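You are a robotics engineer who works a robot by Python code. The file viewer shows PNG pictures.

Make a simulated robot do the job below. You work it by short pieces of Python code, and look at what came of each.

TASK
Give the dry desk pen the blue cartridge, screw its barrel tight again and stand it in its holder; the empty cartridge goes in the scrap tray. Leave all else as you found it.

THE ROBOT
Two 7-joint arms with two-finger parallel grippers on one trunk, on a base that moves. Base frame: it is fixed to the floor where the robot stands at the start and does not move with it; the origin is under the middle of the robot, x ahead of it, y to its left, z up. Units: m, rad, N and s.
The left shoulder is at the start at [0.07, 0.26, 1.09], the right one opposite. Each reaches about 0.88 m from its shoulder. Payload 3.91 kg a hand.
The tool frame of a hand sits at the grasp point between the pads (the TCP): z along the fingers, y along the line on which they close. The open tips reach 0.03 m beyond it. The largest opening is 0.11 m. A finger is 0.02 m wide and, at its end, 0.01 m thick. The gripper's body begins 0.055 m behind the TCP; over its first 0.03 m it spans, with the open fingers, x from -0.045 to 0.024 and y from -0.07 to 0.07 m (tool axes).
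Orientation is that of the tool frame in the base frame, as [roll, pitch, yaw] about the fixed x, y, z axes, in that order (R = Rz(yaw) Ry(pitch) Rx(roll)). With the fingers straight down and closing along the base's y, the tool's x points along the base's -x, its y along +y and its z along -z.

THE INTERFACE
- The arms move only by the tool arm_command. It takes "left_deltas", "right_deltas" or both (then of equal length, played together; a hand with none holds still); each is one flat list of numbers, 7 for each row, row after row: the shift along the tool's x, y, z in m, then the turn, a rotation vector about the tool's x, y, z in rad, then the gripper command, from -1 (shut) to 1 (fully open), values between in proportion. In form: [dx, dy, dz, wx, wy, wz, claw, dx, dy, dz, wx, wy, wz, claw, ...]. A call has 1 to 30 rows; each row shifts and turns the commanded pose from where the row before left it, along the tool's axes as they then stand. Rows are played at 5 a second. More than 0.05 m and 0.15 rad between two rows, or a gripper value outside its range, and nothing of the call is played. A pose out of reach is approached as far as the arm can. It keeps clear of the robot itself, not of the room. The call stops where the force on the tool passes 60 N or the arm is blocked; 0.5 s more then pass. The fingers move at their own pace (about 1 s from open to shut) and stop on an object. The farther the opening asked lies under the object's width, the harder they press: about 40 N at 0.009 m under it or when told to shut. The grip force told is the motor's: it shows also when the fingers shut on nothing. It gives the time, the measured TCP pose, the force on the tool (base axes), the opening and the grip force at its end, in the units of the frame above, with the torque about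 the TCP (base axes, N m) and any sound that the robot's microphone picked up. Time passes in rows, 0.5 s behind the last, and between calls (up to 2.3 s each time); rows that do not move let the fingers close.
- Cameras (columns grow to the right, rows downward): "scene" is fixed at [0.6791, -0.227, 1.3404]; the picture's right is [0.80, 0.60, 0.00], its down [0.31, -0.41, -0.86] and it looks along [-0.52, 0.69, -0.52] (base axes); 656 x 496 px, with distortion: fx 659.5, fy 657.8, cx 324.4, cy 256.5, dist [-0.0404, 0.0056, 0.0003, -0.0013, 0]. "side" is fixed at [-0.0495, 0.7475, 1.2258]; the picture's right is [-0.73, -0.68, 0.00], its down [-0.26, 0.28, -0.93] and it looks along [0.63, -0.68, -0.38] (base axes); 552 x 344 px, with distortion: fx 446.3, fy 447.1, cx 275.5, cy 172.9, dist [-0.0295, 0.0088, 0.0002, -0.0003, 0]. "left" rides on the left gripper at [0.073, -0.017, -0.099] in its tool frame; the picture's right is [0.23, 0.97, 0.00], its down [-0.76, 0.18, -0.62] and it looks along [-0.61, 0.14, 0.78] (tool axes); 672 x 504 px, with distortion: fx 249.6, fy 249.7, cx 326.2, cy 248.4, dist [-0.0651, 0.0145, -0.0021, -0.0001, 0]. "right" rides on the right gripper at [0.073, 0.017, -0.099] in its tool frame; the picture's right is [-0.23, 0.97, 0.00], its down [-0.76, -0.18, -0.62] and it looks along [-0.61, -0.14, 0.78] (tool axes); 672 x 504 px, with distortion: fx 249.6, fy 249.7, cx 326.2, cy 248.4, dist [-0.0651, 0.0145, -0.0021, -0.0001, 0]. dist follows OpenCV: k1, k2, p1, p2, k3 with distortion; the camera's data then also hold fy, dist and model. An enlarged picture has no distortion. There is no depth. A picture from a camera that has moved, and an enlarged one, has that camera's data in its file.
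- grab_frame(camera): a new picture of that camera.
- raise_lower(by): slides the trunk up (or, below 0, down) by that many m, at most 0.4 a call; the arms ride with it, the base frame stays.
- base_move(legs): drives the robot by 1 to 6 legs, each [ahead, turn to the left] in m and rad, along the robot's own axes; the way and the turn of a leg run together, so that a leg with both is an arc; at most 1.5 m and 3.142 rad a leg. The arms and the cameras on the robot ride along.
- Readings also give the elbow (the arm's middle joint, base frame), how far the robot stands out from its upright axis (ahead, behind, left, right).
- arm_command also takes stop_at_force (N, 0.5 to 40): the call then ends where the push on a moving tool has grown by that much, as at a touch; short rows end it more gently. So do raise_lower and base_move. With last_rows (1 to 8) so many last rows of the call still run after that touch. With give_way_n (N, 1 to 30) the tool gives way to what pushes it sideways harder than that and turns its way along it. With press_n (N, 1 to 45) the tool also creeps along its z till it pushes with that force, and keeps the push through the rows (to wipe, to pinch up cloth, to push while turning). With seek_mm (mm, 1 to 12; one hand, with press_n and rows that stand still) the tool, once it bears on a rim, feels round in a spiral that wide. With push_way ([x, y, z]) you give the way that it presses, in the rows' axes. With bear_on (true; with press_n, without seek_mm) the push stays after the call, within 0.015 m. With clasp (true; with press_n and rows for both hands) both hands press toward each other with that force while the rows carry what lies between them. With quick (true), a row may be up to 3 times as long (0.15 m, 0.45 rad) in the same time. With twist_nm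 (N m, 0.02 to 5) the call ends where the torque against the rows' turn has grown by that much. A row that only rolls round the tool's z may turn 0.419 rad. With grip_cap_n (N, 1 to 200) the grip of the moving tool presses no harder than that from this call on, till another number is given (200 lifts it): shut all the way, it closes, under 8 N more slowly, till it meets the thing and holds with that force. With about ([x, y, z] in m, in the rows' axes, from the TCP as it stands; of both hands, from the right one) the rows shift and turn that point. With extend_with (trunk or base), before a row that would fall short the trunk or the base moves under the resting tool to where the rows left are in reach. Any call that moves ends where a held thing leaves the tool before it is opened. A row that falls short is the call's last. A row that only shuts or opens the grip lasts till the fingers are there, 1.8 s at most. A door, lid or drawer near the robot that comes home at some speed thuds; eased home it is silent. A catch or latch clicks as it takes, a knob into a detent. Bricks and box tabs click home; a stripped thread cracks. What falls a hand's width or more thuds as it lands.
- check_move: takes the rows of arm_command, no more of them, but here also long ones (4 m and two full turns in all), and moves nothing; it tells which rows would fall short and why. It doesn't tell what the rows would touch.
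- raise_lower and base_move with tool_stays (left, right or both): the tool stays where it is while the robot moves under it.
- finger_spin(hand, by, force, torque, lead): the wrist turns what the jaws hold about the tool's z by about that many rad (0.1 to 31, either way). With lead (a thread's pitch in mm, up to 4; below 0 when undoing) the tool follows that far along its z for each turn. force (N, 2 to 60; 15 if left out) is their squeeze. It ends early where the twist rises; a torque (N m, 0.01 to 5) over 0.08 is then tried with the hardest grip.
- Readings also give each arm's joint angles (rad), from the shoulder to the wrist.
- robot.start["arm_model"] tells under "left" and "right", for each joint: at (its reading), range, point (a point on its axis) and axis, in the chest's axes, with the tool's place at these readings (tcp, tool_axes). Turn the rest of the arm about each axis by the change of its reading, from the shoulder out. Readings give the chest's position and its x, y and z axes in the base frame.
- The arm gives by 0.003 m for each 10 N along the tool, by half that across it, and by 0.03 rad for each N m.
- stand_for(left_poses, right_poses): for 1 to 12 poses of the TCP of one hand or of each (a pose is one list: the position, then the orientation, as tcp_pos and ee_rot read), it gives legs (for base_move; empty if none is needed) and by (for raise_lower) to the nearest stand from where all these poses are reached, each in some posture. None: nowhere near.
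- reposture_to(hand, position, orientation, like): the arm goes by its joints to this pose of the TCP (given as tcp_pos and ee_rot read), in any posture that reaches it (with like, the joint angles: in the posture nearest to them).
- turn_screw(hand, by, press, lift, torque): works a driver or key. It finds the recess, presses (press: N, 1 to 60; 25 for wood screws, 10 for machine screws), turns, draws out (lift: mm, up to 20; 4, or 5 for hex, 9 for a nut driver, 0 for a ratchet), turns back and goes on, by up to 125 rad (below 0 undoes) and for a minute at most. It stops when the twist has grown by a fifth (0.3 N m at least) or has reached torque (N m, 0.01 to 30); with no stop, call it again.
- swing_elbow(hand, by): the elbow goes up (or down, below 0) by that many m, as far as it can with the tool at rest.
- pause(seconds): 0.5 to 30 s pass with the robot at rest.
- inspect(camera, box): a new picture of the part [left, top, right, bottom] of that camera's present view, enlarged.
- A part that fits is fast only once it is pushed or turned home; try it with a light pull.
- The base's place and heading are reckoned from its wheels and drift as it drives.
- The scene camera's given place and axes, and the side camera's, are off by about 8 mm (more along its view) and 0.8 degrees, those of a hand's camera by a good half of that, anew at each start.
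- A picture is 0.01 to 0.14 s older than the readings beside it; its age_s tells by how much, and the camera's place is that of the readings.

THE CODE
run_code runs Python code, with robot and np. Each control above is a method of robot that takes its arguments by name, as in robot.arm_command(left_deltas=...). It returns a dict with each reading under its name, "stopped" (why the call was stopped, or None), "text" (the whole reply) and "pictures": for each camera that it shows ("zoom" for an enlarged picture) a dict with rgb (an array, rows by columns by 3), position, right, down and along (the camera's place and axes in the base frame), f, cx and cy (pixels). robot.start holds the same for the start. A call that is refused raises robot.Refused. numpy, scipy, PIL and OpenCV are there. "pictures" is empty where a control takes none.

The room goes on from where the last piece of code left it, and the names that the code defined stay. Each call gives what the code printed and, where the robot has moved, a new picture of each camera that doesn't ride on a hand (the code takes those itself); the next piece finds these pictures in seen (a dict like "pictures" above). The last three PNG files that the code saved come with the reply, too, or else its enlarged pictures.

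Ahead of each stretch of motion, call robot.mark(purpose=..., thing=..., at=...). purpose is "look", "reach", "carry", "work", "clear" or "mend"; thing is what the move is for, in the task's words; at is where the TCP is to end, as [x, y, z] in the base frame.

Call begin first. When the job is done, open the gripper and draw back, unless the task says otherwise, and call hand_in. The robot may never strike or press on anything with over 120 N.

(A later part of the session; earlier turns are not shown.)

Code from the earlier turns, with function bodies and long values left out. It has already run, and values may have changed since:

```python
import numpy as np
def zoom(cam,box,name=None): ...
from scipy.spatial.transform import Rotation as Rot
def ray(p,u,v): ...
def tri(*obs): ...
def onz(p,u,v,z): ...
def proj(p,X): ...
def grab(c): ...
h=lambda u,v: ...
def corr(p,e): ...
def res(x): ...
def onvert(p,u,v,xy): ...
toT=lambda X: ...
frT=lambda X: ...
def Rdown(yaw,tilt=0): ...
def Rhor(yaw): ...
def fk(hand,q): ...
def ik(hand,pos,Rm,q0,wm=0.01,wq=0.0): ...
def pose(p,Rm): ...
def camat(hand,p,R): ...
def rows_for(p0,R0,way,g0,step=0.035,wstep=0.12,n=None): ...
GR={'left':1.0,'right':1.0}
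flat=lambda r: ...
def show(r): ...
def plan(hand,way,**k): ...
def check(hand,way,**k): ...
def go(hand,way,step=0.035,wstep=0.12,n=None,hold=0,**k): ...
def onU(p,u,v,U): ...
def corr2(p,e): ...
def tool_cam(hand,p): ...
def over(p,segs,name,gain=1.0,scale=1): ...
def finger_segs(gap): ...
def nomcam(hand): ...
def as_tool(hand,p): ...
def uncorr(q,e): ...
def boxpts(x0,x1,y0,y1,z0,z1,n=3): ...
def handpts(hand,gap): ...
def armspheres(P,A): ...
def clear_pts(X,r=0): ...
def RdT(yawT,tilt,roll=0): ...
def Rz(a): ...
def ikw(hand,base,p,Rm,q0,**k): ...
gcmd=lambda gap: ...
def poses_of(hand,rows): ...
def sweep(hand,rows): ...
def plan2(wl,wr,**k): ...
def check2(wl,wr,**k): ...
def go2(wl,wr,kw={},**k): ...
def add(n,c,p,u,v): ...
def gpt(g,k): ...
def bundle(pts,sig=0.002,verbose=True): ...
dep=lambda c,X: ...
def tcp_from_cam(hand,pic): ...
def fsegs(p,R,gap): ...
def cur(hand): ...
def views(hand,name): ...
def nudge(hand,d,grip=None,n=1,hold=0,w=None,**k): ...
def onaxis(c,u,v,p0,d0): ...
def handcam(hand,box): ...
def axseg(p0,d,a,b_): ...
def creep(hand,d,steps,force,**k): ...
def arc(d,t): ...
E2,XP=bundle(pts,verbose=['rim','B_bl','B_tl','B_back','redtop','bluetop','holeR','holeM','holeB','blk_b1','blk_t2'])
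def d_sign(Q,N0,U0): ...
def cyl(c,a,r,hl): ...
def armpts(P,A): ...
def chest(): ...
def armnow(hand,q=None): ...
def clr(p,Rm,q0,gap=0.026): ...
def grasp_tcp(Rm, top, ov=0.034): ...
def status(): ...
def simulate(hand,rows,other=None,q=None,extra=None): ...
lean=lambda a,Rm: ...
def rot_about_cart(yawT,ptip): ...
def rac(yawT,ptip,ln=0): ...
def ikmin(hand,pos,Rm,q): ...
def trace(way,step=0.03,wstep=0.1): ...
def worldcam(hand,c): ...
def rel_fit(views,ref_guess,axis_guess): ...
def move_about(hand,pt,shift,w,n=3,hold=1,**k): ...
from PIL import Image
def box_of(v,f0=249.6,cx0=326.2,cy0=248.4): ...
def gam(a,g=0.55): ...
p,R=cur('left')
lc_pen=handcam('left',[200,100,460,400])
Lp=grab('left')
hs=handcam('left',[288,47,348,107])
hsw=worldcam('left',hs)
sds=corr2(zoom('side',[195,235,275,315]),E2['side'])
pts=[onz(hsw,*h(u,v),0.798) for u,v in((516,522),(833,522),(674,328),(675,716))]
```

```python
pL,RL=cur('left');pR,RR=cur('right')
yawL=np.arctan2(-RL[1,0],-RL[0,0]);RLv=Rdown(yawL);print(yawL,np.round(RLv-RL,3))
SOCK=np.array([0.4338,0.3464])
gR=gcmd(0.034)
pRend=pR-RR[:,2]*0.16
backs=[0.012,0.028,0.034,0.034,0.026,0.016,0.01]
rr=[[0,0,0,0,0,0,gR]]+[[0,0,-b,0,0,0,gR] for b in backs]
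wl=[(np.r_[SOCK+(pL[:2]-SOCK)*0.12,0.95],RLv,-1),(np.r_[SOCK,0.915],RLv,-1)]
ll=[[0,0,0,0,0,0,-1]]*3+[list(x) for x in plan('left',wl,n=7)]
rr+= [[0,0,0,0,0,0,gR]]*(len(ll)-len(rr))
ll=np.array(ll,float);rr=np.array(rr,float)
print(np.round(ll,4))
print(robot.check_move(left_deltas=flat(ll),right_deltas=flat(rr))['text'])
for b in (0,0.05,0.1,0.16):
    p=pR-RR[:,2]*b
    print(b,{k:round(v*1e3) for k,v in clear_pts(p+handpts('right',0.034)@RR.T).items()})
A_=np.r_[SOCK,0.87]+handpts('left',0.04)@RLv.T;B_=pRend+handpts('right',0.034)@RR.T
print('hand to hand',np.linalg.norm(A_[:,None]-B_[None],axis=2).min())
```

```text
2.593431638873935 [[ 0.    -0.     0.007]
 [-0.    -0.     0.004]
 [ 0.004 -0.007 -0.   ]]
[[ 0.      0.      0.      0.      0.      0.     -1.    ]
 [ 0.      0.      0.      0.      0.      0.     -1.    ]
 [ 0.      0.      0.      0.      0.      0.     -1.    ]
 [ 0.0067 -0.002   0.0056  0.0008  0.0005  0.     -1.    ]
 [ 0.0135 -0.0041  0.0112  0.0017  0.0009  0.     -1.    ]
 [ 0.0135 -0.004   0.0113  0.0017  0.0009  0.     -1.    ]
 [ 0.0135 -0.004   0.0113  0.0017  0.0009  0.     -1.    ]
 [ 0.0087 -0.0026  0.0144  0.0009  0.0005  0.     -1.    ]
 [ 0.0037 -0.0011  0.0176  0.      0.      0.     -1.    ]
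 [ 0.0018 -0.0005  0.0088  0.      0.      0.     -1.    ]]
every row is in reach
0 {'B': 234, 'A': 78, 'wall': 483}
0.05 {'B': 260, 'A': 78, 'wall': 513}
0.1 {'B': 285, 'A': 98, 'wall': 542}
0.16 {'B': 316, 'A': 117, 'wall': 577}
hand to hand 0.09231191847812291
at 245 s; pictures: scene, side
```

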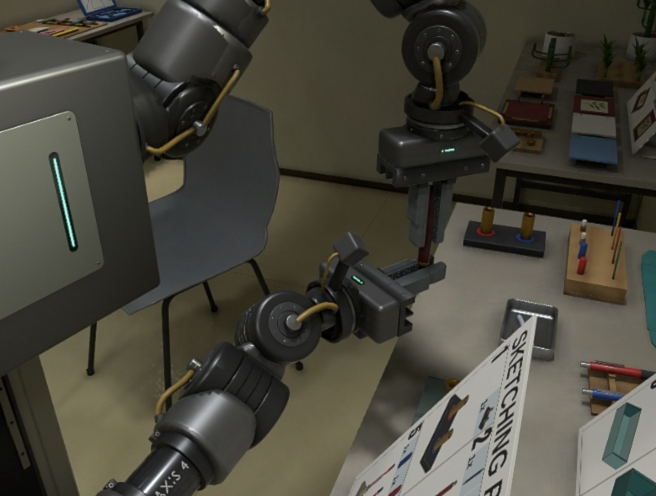

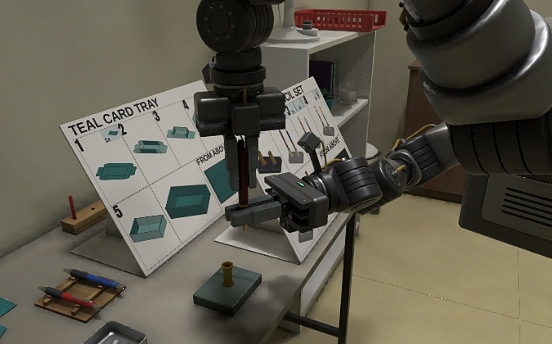

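```python
robot.mark(purpose='clear',thing='desk pen',at=[float(x) for x in pRend])
rr=[[0,0,0,0,0,0,gR]]+[[0,0,-b,0,0,0,gR] for b in backs]
r=show(robot.arm_command(right_deltas=flat(rr)));GR['right']=gR
if r['stopped'] is None and r['left_finger_gap']>0.011:
    robot.mark(purpose='carry',thing='desk pen',at=[float(SOCK[0]),float(SOCK[1]),0.915])
    r=go('left',wl,n=7)
hv=handcam('left',[280,130,370,230]);hvw=worldcam('left',hv)
sdv=corr2(zoom('side',[195,205,275,295]),E2['side'])
rv=grab('right')
Image.fromarray(gam(hv['rgb'],0.7)).resize((1344,1012),Image.LANCZOS).save('a.png')
Image.fromarray(gam(sdv['rgb'],0.6)).resize((sdv['rgb'].shape[1]*2,sdv['rgb'].shape[0]*2),Image.LANCZOS).save('b.png')
Image.fromarray(gam(rv['rgb'],0.6)).resize((1344,1008),Image.LANCZOS).save('c.png')
```

```text
t 246.8 stopped: None
left [0.3728, 0.3609, 0.9941] [3.137, 0.0, -0.546] F [-0.1, 0.0, -0.7] T [0.01, -0.01, 0.04] gap 0.0132 17.7 q [-0.293, 2.457, 0.34, 2.356, -0.855, 0.499, -0.848]
right [0.3176, 0.2049, 0.9249] [-1.579, -1.56, -0.313] F [-0.2, -0.5, -0.3] T [-0.03, 0.02, -0.01] gap 0.0338 0.1 q [0.77, 0.059, -1.62, 2.176, 0.379, -0.738, -2.587]
  > right joints allow a turn about the tool's z of: [5.76, -0.349]
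t 248.8 stopped: None
left [0.4342, 0.3471, 0.9148] [-3.139, -0.003, -0.55] F [-0.4, -0.1, 0.4] T [0.03, 0.02, 0.0] gap 0.0132 18.4 q [-0.721, 2.403, 0.593, 2.203, -0.969, 0.293, -0.864]
right [0.3177, 0.2052, 0.9247] [-1.521, -1.558, -0.373] F [0.0, -0.2, 1.0] T [-0.02, -0.01, 0.01] gap 0.0338 0.2 q [0.77, 0.059, -1.62, 2.173, 0.379, -0.737, -2.588]
  > left joints allow a turn about the tool's z of: [2.094, -3.84]
at 249 s; pictures: scene, side, a.png, b.png, c.png
```

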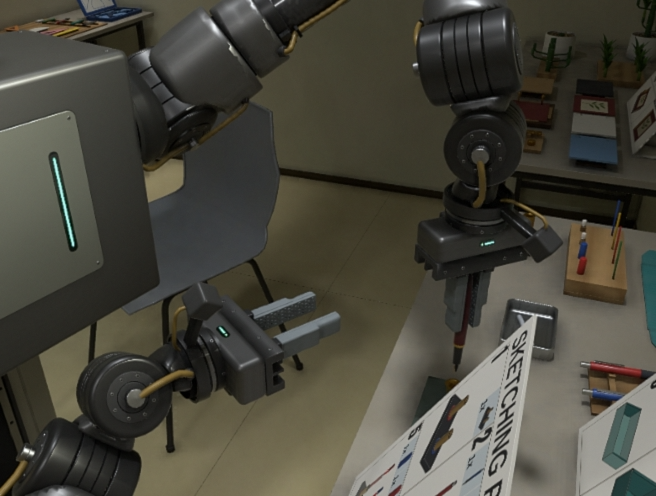

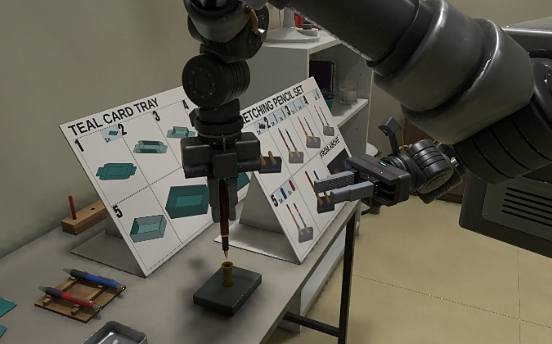

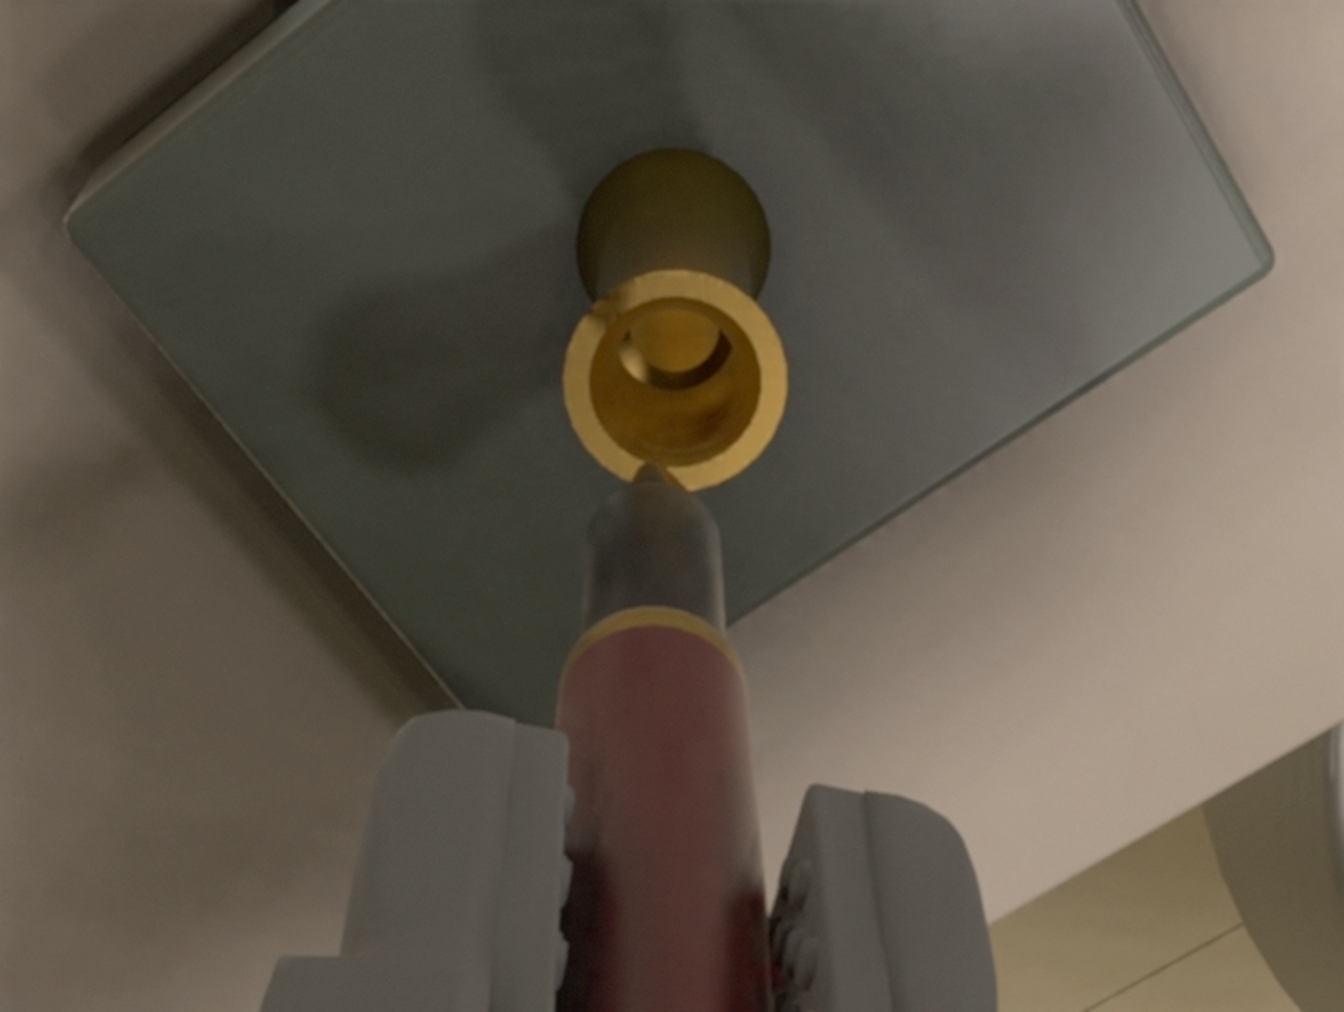

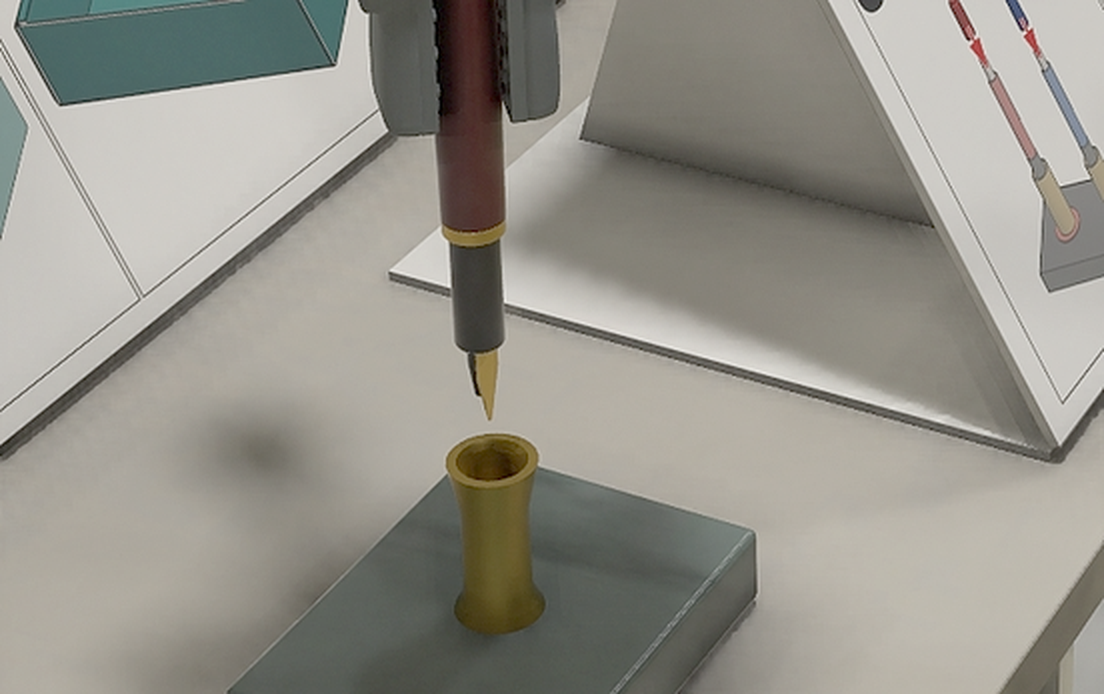

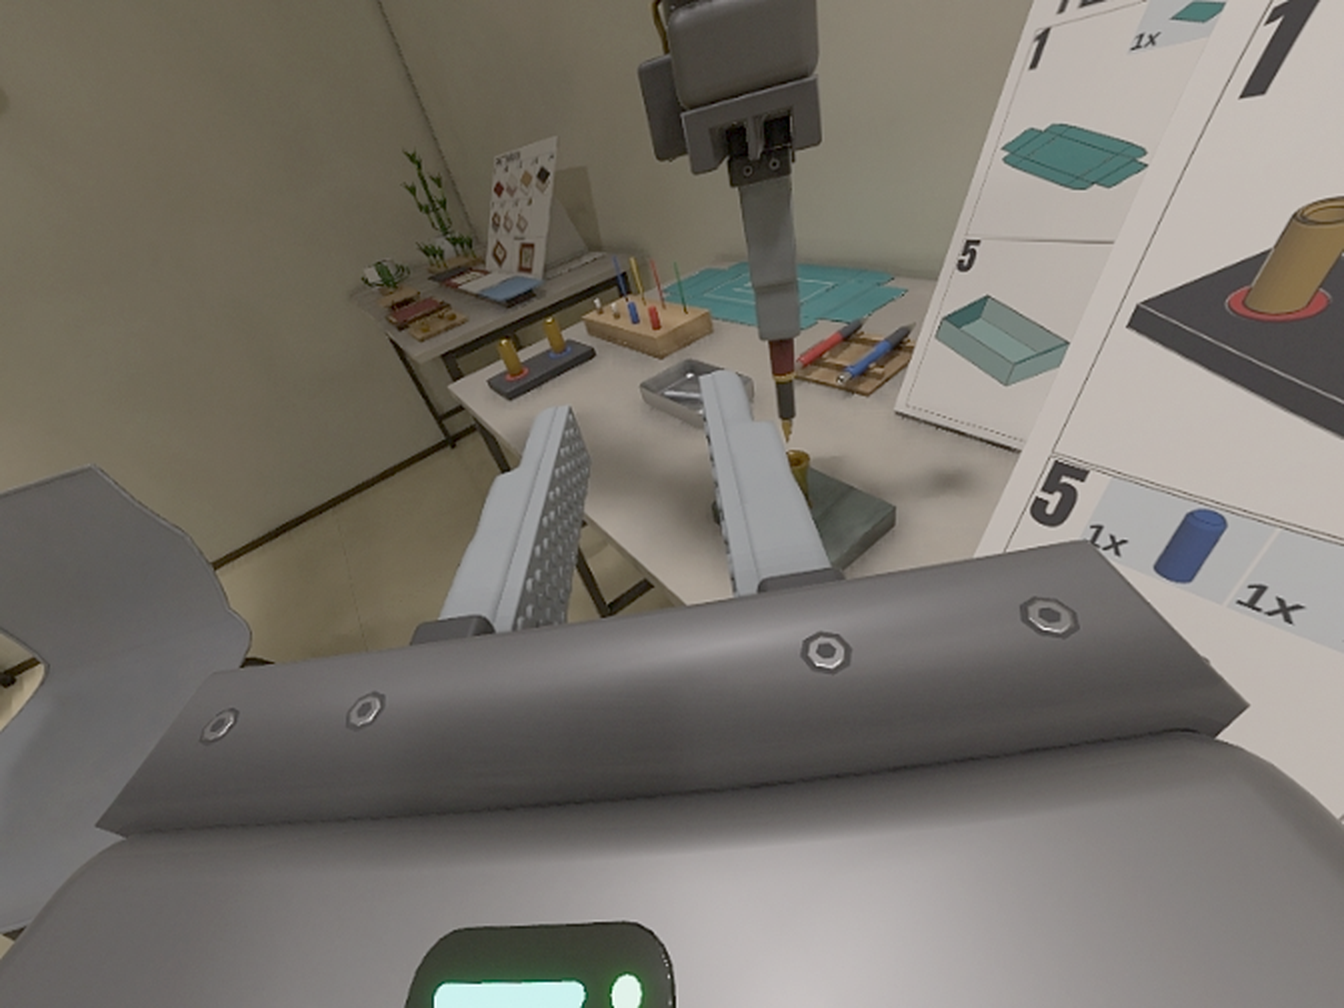

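```python
rh=handcam('right',[362,165,428,255]);rhw=worldcam('right',rh)
scv=corr2(zoom('scene',[425,325,495,400]),E2['scene'])
Image.fromarray(gam(rh['rgb'],0.6)).resize((1344,1012),Image.LANCZOS).save('a.png')
Image.fromarray(gam(scv['rgb'],0.55)).resize((scv['rgb'].shape[1]*2,scv['rgb'].shape[0]*2),Image.LANCZOS).save('b.png')
```

```text
at 249 s; pictures: a.png, b.png
```

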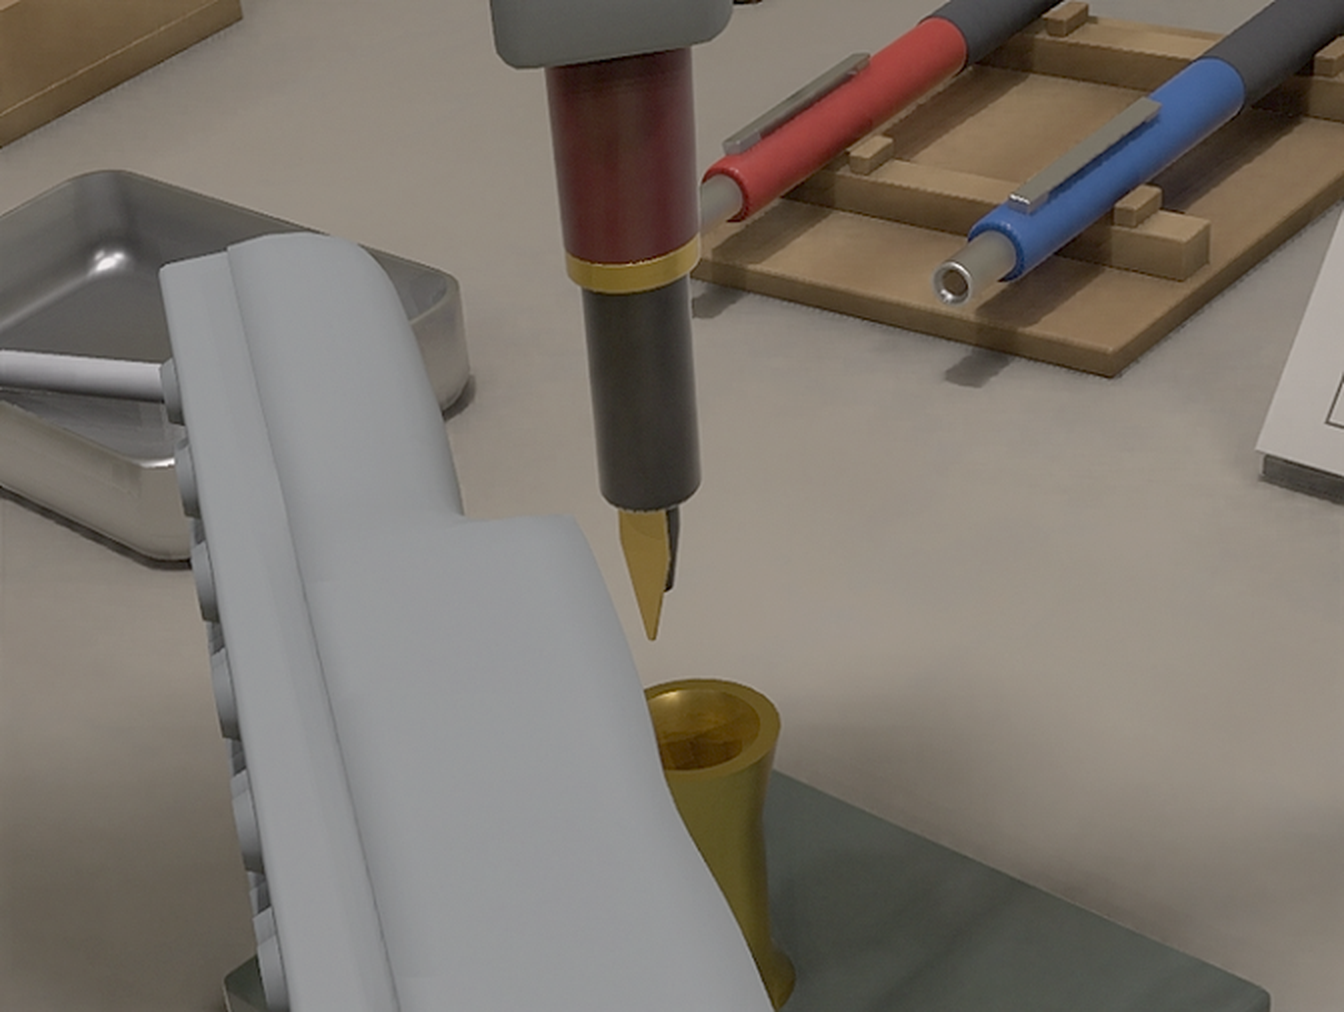

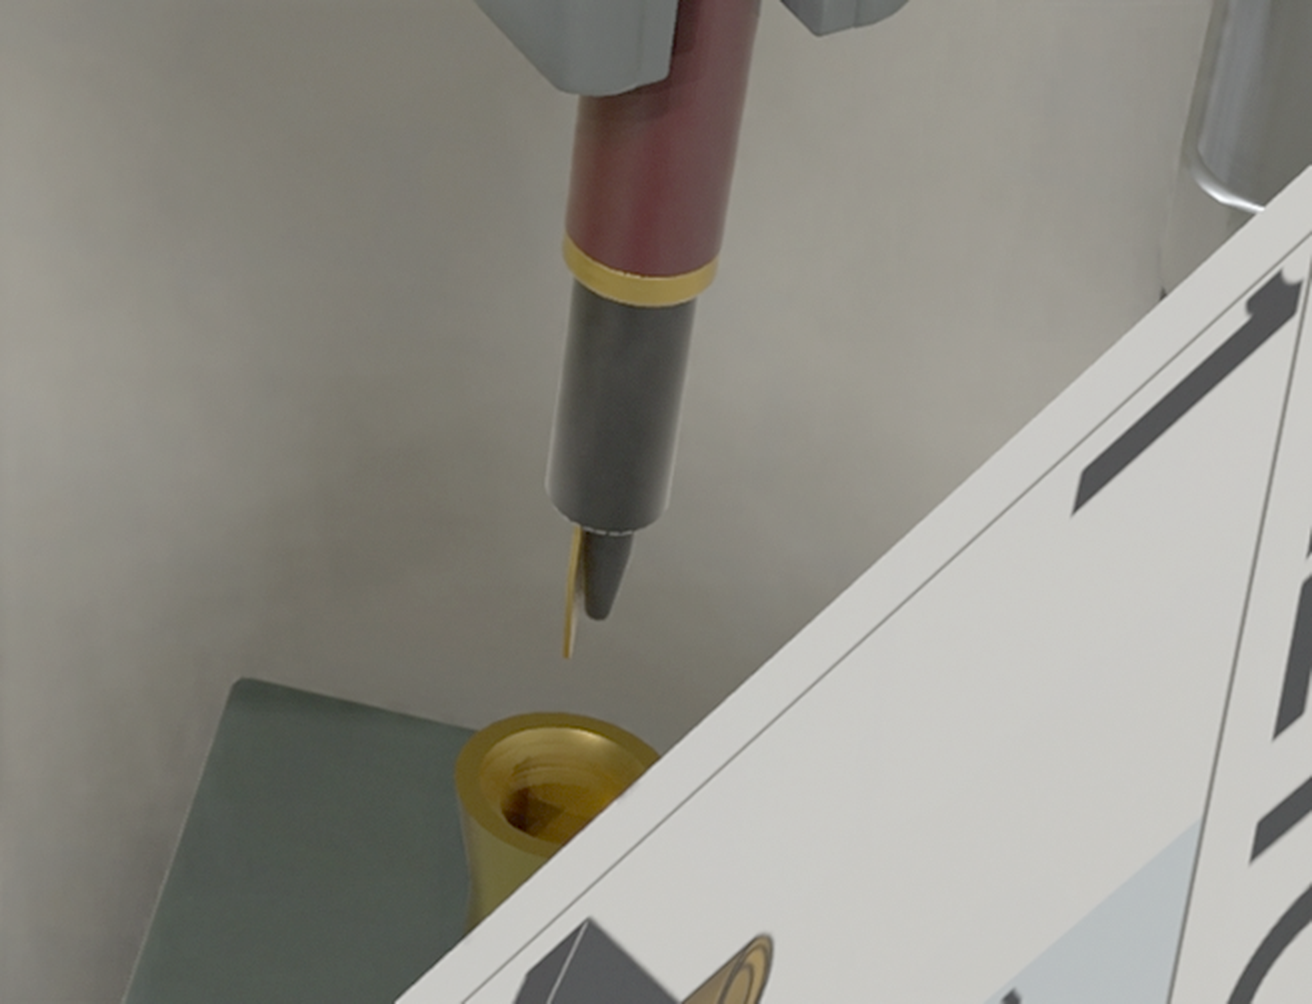

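```python
obs={'right':(rhw,(698,729),[(651,487),(634,262),(620,62)]),
     'scene':(scv,(562,782),[(607,498),(641,262),(664,100)]),
     'side':(sdv,(492,461),[(479,343),(473,233),(470,130)]),
     'left':(hvw,(675.5,381),[(653.5,560),(653,700),(660,880)])}
res={}
for k,(c,s,ps) in obs.items():
    S=onz(c,*h(*s),0.798)
    out=[]
    for q in ps:
        o,d=ray(c,*h(*q));n=np.array([-d[1],d[0]]);n/=np.linalg.norm(n)
        X=onvert(c,*h(*q),S[:2]);out.append((n,(X[:2]-S[:2])@n,X[2]))
    res[k]=out;print(k,np.round(S,4),[(np.round(n,2),round(e*1e3,2),round(z,4)) for n,e,z in out])
for i in range(3):
    N=np.array([res[k][i][0] for k in res]);e=np.array([res[k][i][1] for k in res])
    x=np.linalg.lstsq(N,e,rcond=None)[0];print(i,np.round(x*1e3,2),np.round((N@x-e)*1e3,2))
print(cur('left'))
```

```text
right [0.4335 0.3446 0.798 ] [(array([-0.88,  0.47]), np.float64(2.73), np.float64(0.8306)), (array([-0.88,  0.47]), np.float64(2.39), np.float64(0.8572)), (array([-0.88,  0.47]), np.float64(2.01), np.float64(0.8785))]
scene [0.4287 0.3494 0.798 ] [(array([-0.92, -0.38]), np.float64(-0.68), np.float64(0.8312)), (array([-0.92, -0.38]), np.float64(-0.93), np.float64(0.8576)), (array([-0.92, -0.38]), np.float64(-1.07), np.float64(0.8752))]
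side [0.4294 0.35   0.798 ] [(array([0.64, 0.77]), np.float64(1.47), np.float64(0.8277)), (array([0.64, 0.77]), np.float64(1.54), np.float64(0.8544)), (array([0.64, 0.77]), np.float64(1.07), np.float64(0.8787))]
left [0.4335 0.3462 0.798 ] [(array([-0.34, -0.94]), np.float64(-1.85), np.float64(0.8371)), (array([-0.34, -0.94]), np.float64(-1.8), np.float64(0.8608)), (array([-0.33, -0.94]), np.float64(-1.27), np.float64(0.8854))]
0 [-1.09  2.84] [-0.44  0.59  0.01 -0.45]
1 [-0.77  2.68] [-0.45  0.62  0.02 -0.46]
2 [-0.56  2.05] [-0.55  0.8   0.14 -0.48]
(array([0.4337, 0.3477, 0.9147]), array([[ 0.8527, -0.5224,  0.0027],
       [-0.5224, -0.8527,  0.0001],
       [ 0.0022, -0.0015, -1.    ]]))
at 249 s; pictures: none, as the robot has not moved
```

```python
p,R=cur('left')
robot.mark(purpose='carry',thing='desk pen',at=[0.434,0.346,0.870])
w=np.array([-0.010,-0.006,0])   # turns the pen's up-axis (0.008,-0.013,1) most of the way upright
Rn=Rot.from_rotvec(w).as_matrix()@R
print(Rot.from_rotvec(w).as_matrix()@np.array([0.008,-0.013,1]))
tip=p+R[:,2]*0.085+np.array([0.001,-0.0026,0])
pn=tip-Rn[:,2]*0.085
print(pn-p)
r=go('left',[(pn+[0,0,-0.008],Rn,-1),(pn+[0,0,-0.026],Rn,-1)],n=4)
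def views():
    global hvw,sdv,rhw,scv
    hvw=worldcam('left',handcam('left',[280,130,370,230]))
    sdv=corr2(zoom('side',[195,205,275,295]),E2['side'])
    rhw=worldcam('right',handcam('right',[362,165,428,255]))
    scv=corr2(zoom('scene',[425,325,495,400]),E2['scene'])
    Image.fromarray(gam(rhw['rgb'],0.6)).resize((1344,1012),Image.LANCZOS).save('a.png')
    Image.fromarray(gam(scv['rgb'],0.55)).resize((scv['rgb'].shape[1]*2,scv['rgb'].shape[0]*2),Image.LANCZOS).save('b.png')
    Image.fromarray(gam(sdv['rgb'],0.6)).resize((sdv['rgb'].shape[1]*2,sdv['rgb'].shape[0]*2),Image.LANCZOS).save('c.png')
views()
```

```text
[ 0.002  -0.003   1.0001]
[ 0.0005 -0.0018 -0.    ]
t 249.9 stopped: None
left [0.4342, 0.345, 0.8901] [3.139, -0.008, -0.549] F [0.6, -1.2, 0.0] T [-0.01, -0.01, 0.0] gap 0.0132 18.0 q [-0.794, 2.393, 0.602, 2.208, -0.949, 0.22, -0.857]
right [0.3178, 0.2053, 0.9246] [-1.548, -1.559, -0.347] F [0.4, -0.7, 0.6] T [0.0, -0.02, 0.0] gap 0.0338 0.2 q [0.768, 0.059, -1.621, 2.173, 0.38, -0.735, -2.588]
  > left joints allow a turn about the tool's z of: [2.094, -3.84]
at 250 s; pictures: scene, side, a.png, b.png, c.png
```

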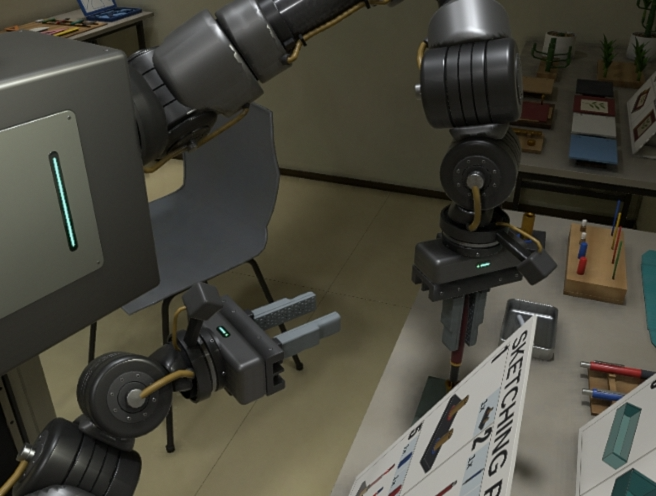

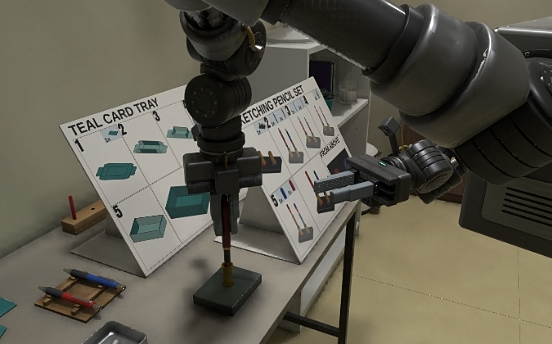

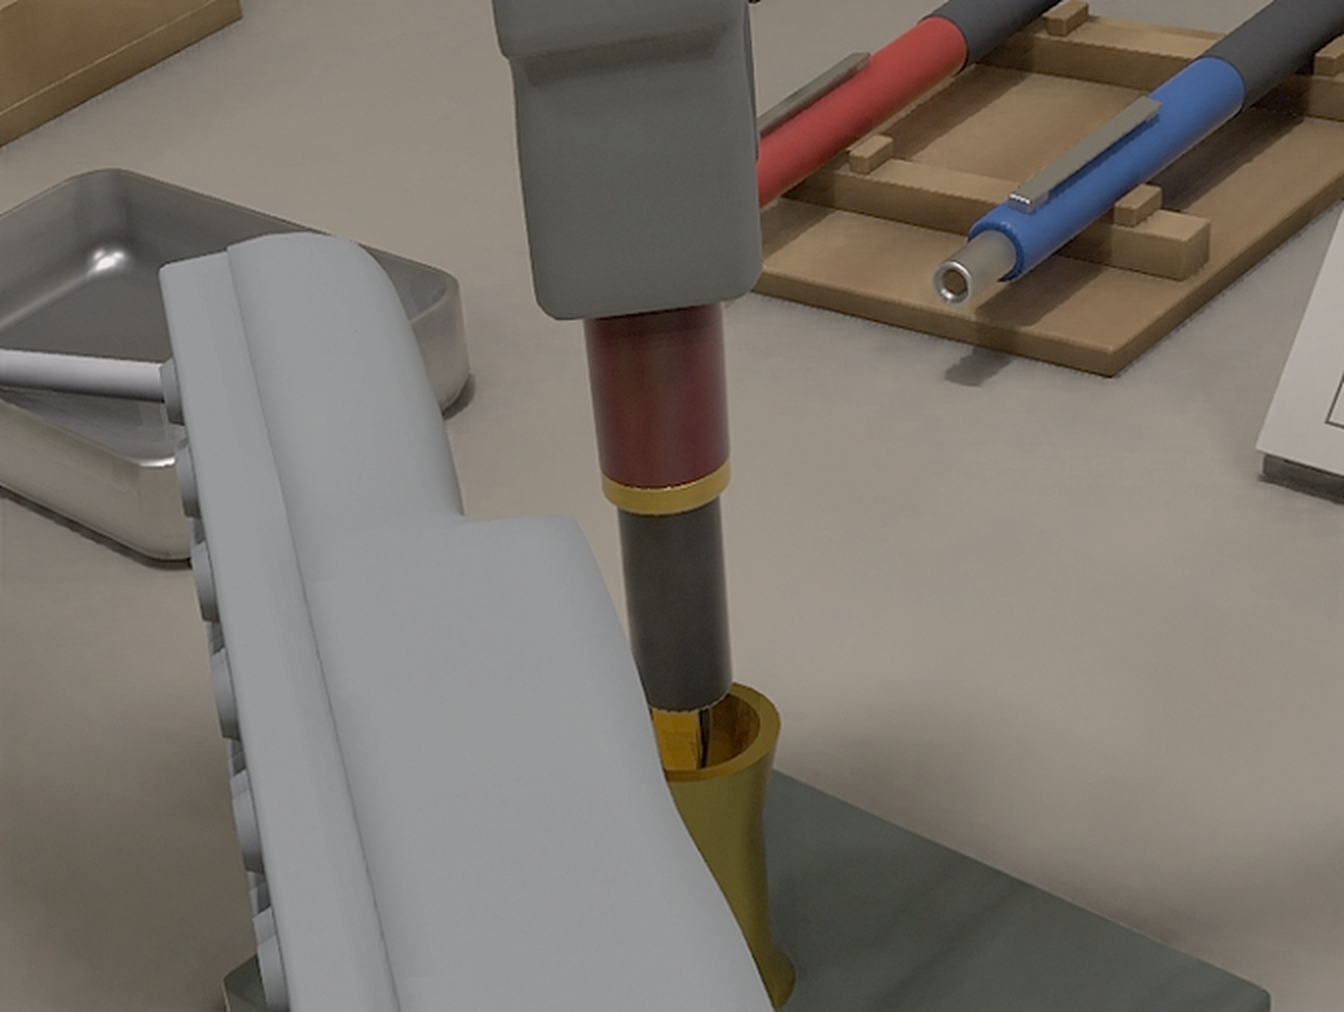

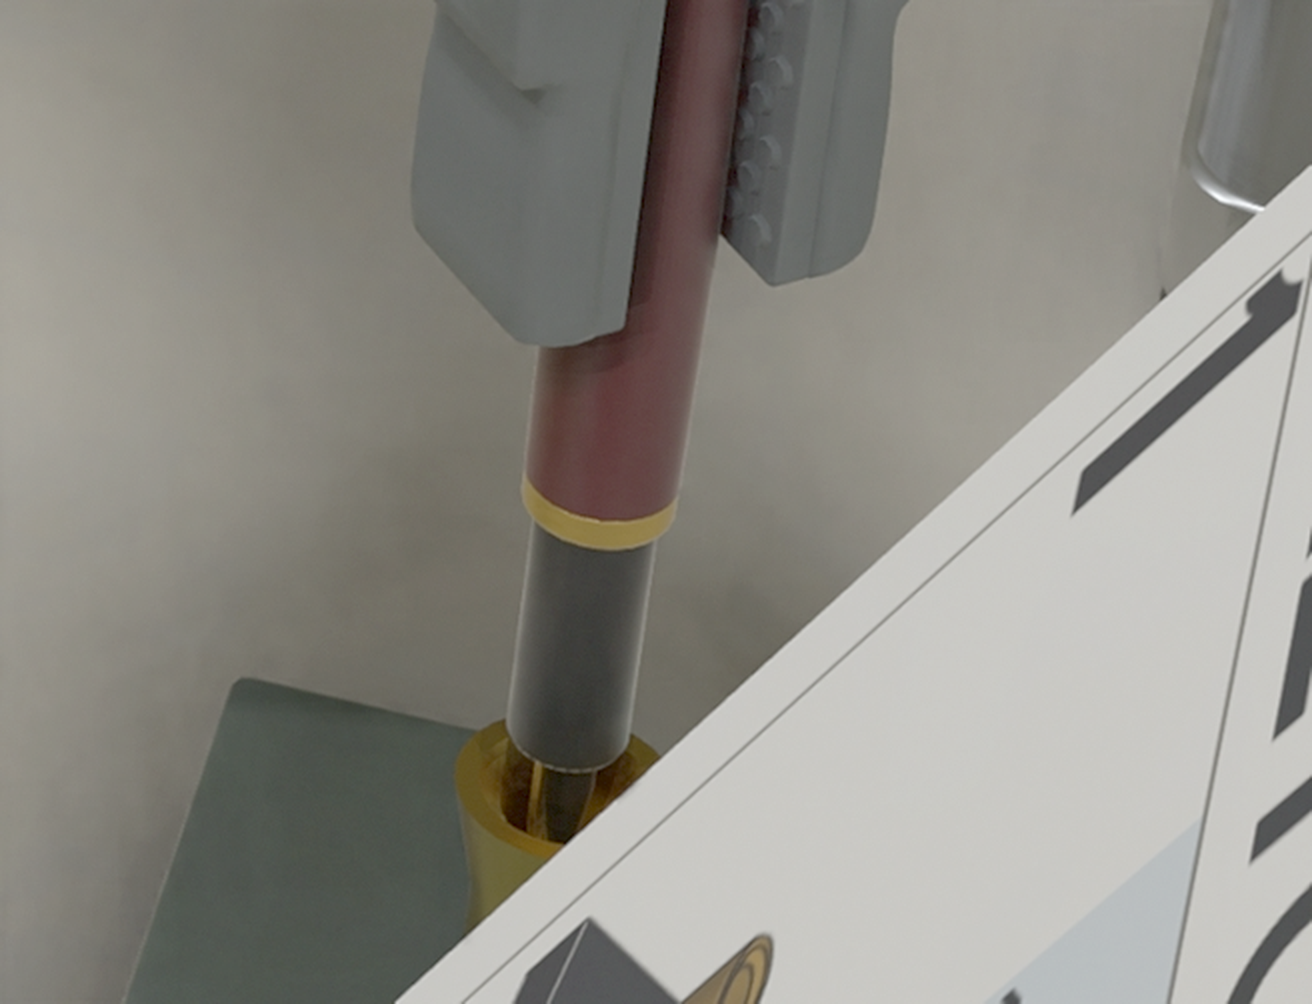

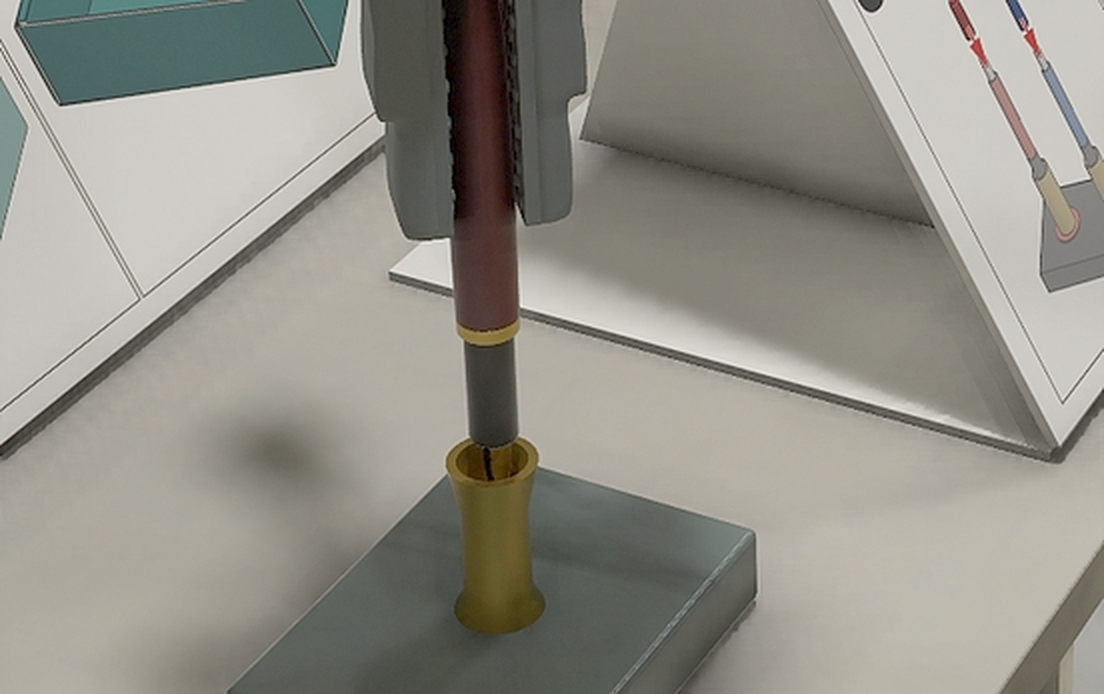

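```python
p,R=cur('left')
ds=[(0.0006,0,-0.004)]+[(0,0,-0.004)]*3+[(0,0,-0.002)]+[(0,0,-0.001)]*7
rows=[np.r_[R.T@np.array(d),0,0,0,-1] for d in ds]
r=show(robot.arm_command(left_deltas=flat(rows),stop_at_force=3))
views()
```

```text
t 252.3 stopped: stopped in row 10 (left hand): the force on the tool changed by as much as was asked; the commanded pose now lies on the row's line, as far along as the tool got
left [0.4346, 0.3459, 0.8701] [3.139, -0.008, -0.549] F [-0.7, 0.5, 0.4] T [-0.01, 0.05, 0.05] gap 0.0132 17.5 q [-0.848, 2.398, 0.592, 2.199, -0.923, 0.171, -0.864]
right [0.3176, 0.2053, 0.9246] [-1.537, -1.557, -0.358] F [-0.7, 1.3, -0.7] T [0.0, -0.02, 0.0] gap 0.0338 0.0 q [0.768, 0.059, -1.621, 2.173, 0.38, -0.735, -2.588]
  > left joints allow a turn about the tool's z of: [2.094, -3.84]
  > stopped in row 10 (left hand): the force on the tool changed by as much as was asked; the commanded pose now lies on the row's line, as far along as the tool got
at 252 s; pictures: scene, side, a.png, b.png, c.png
```

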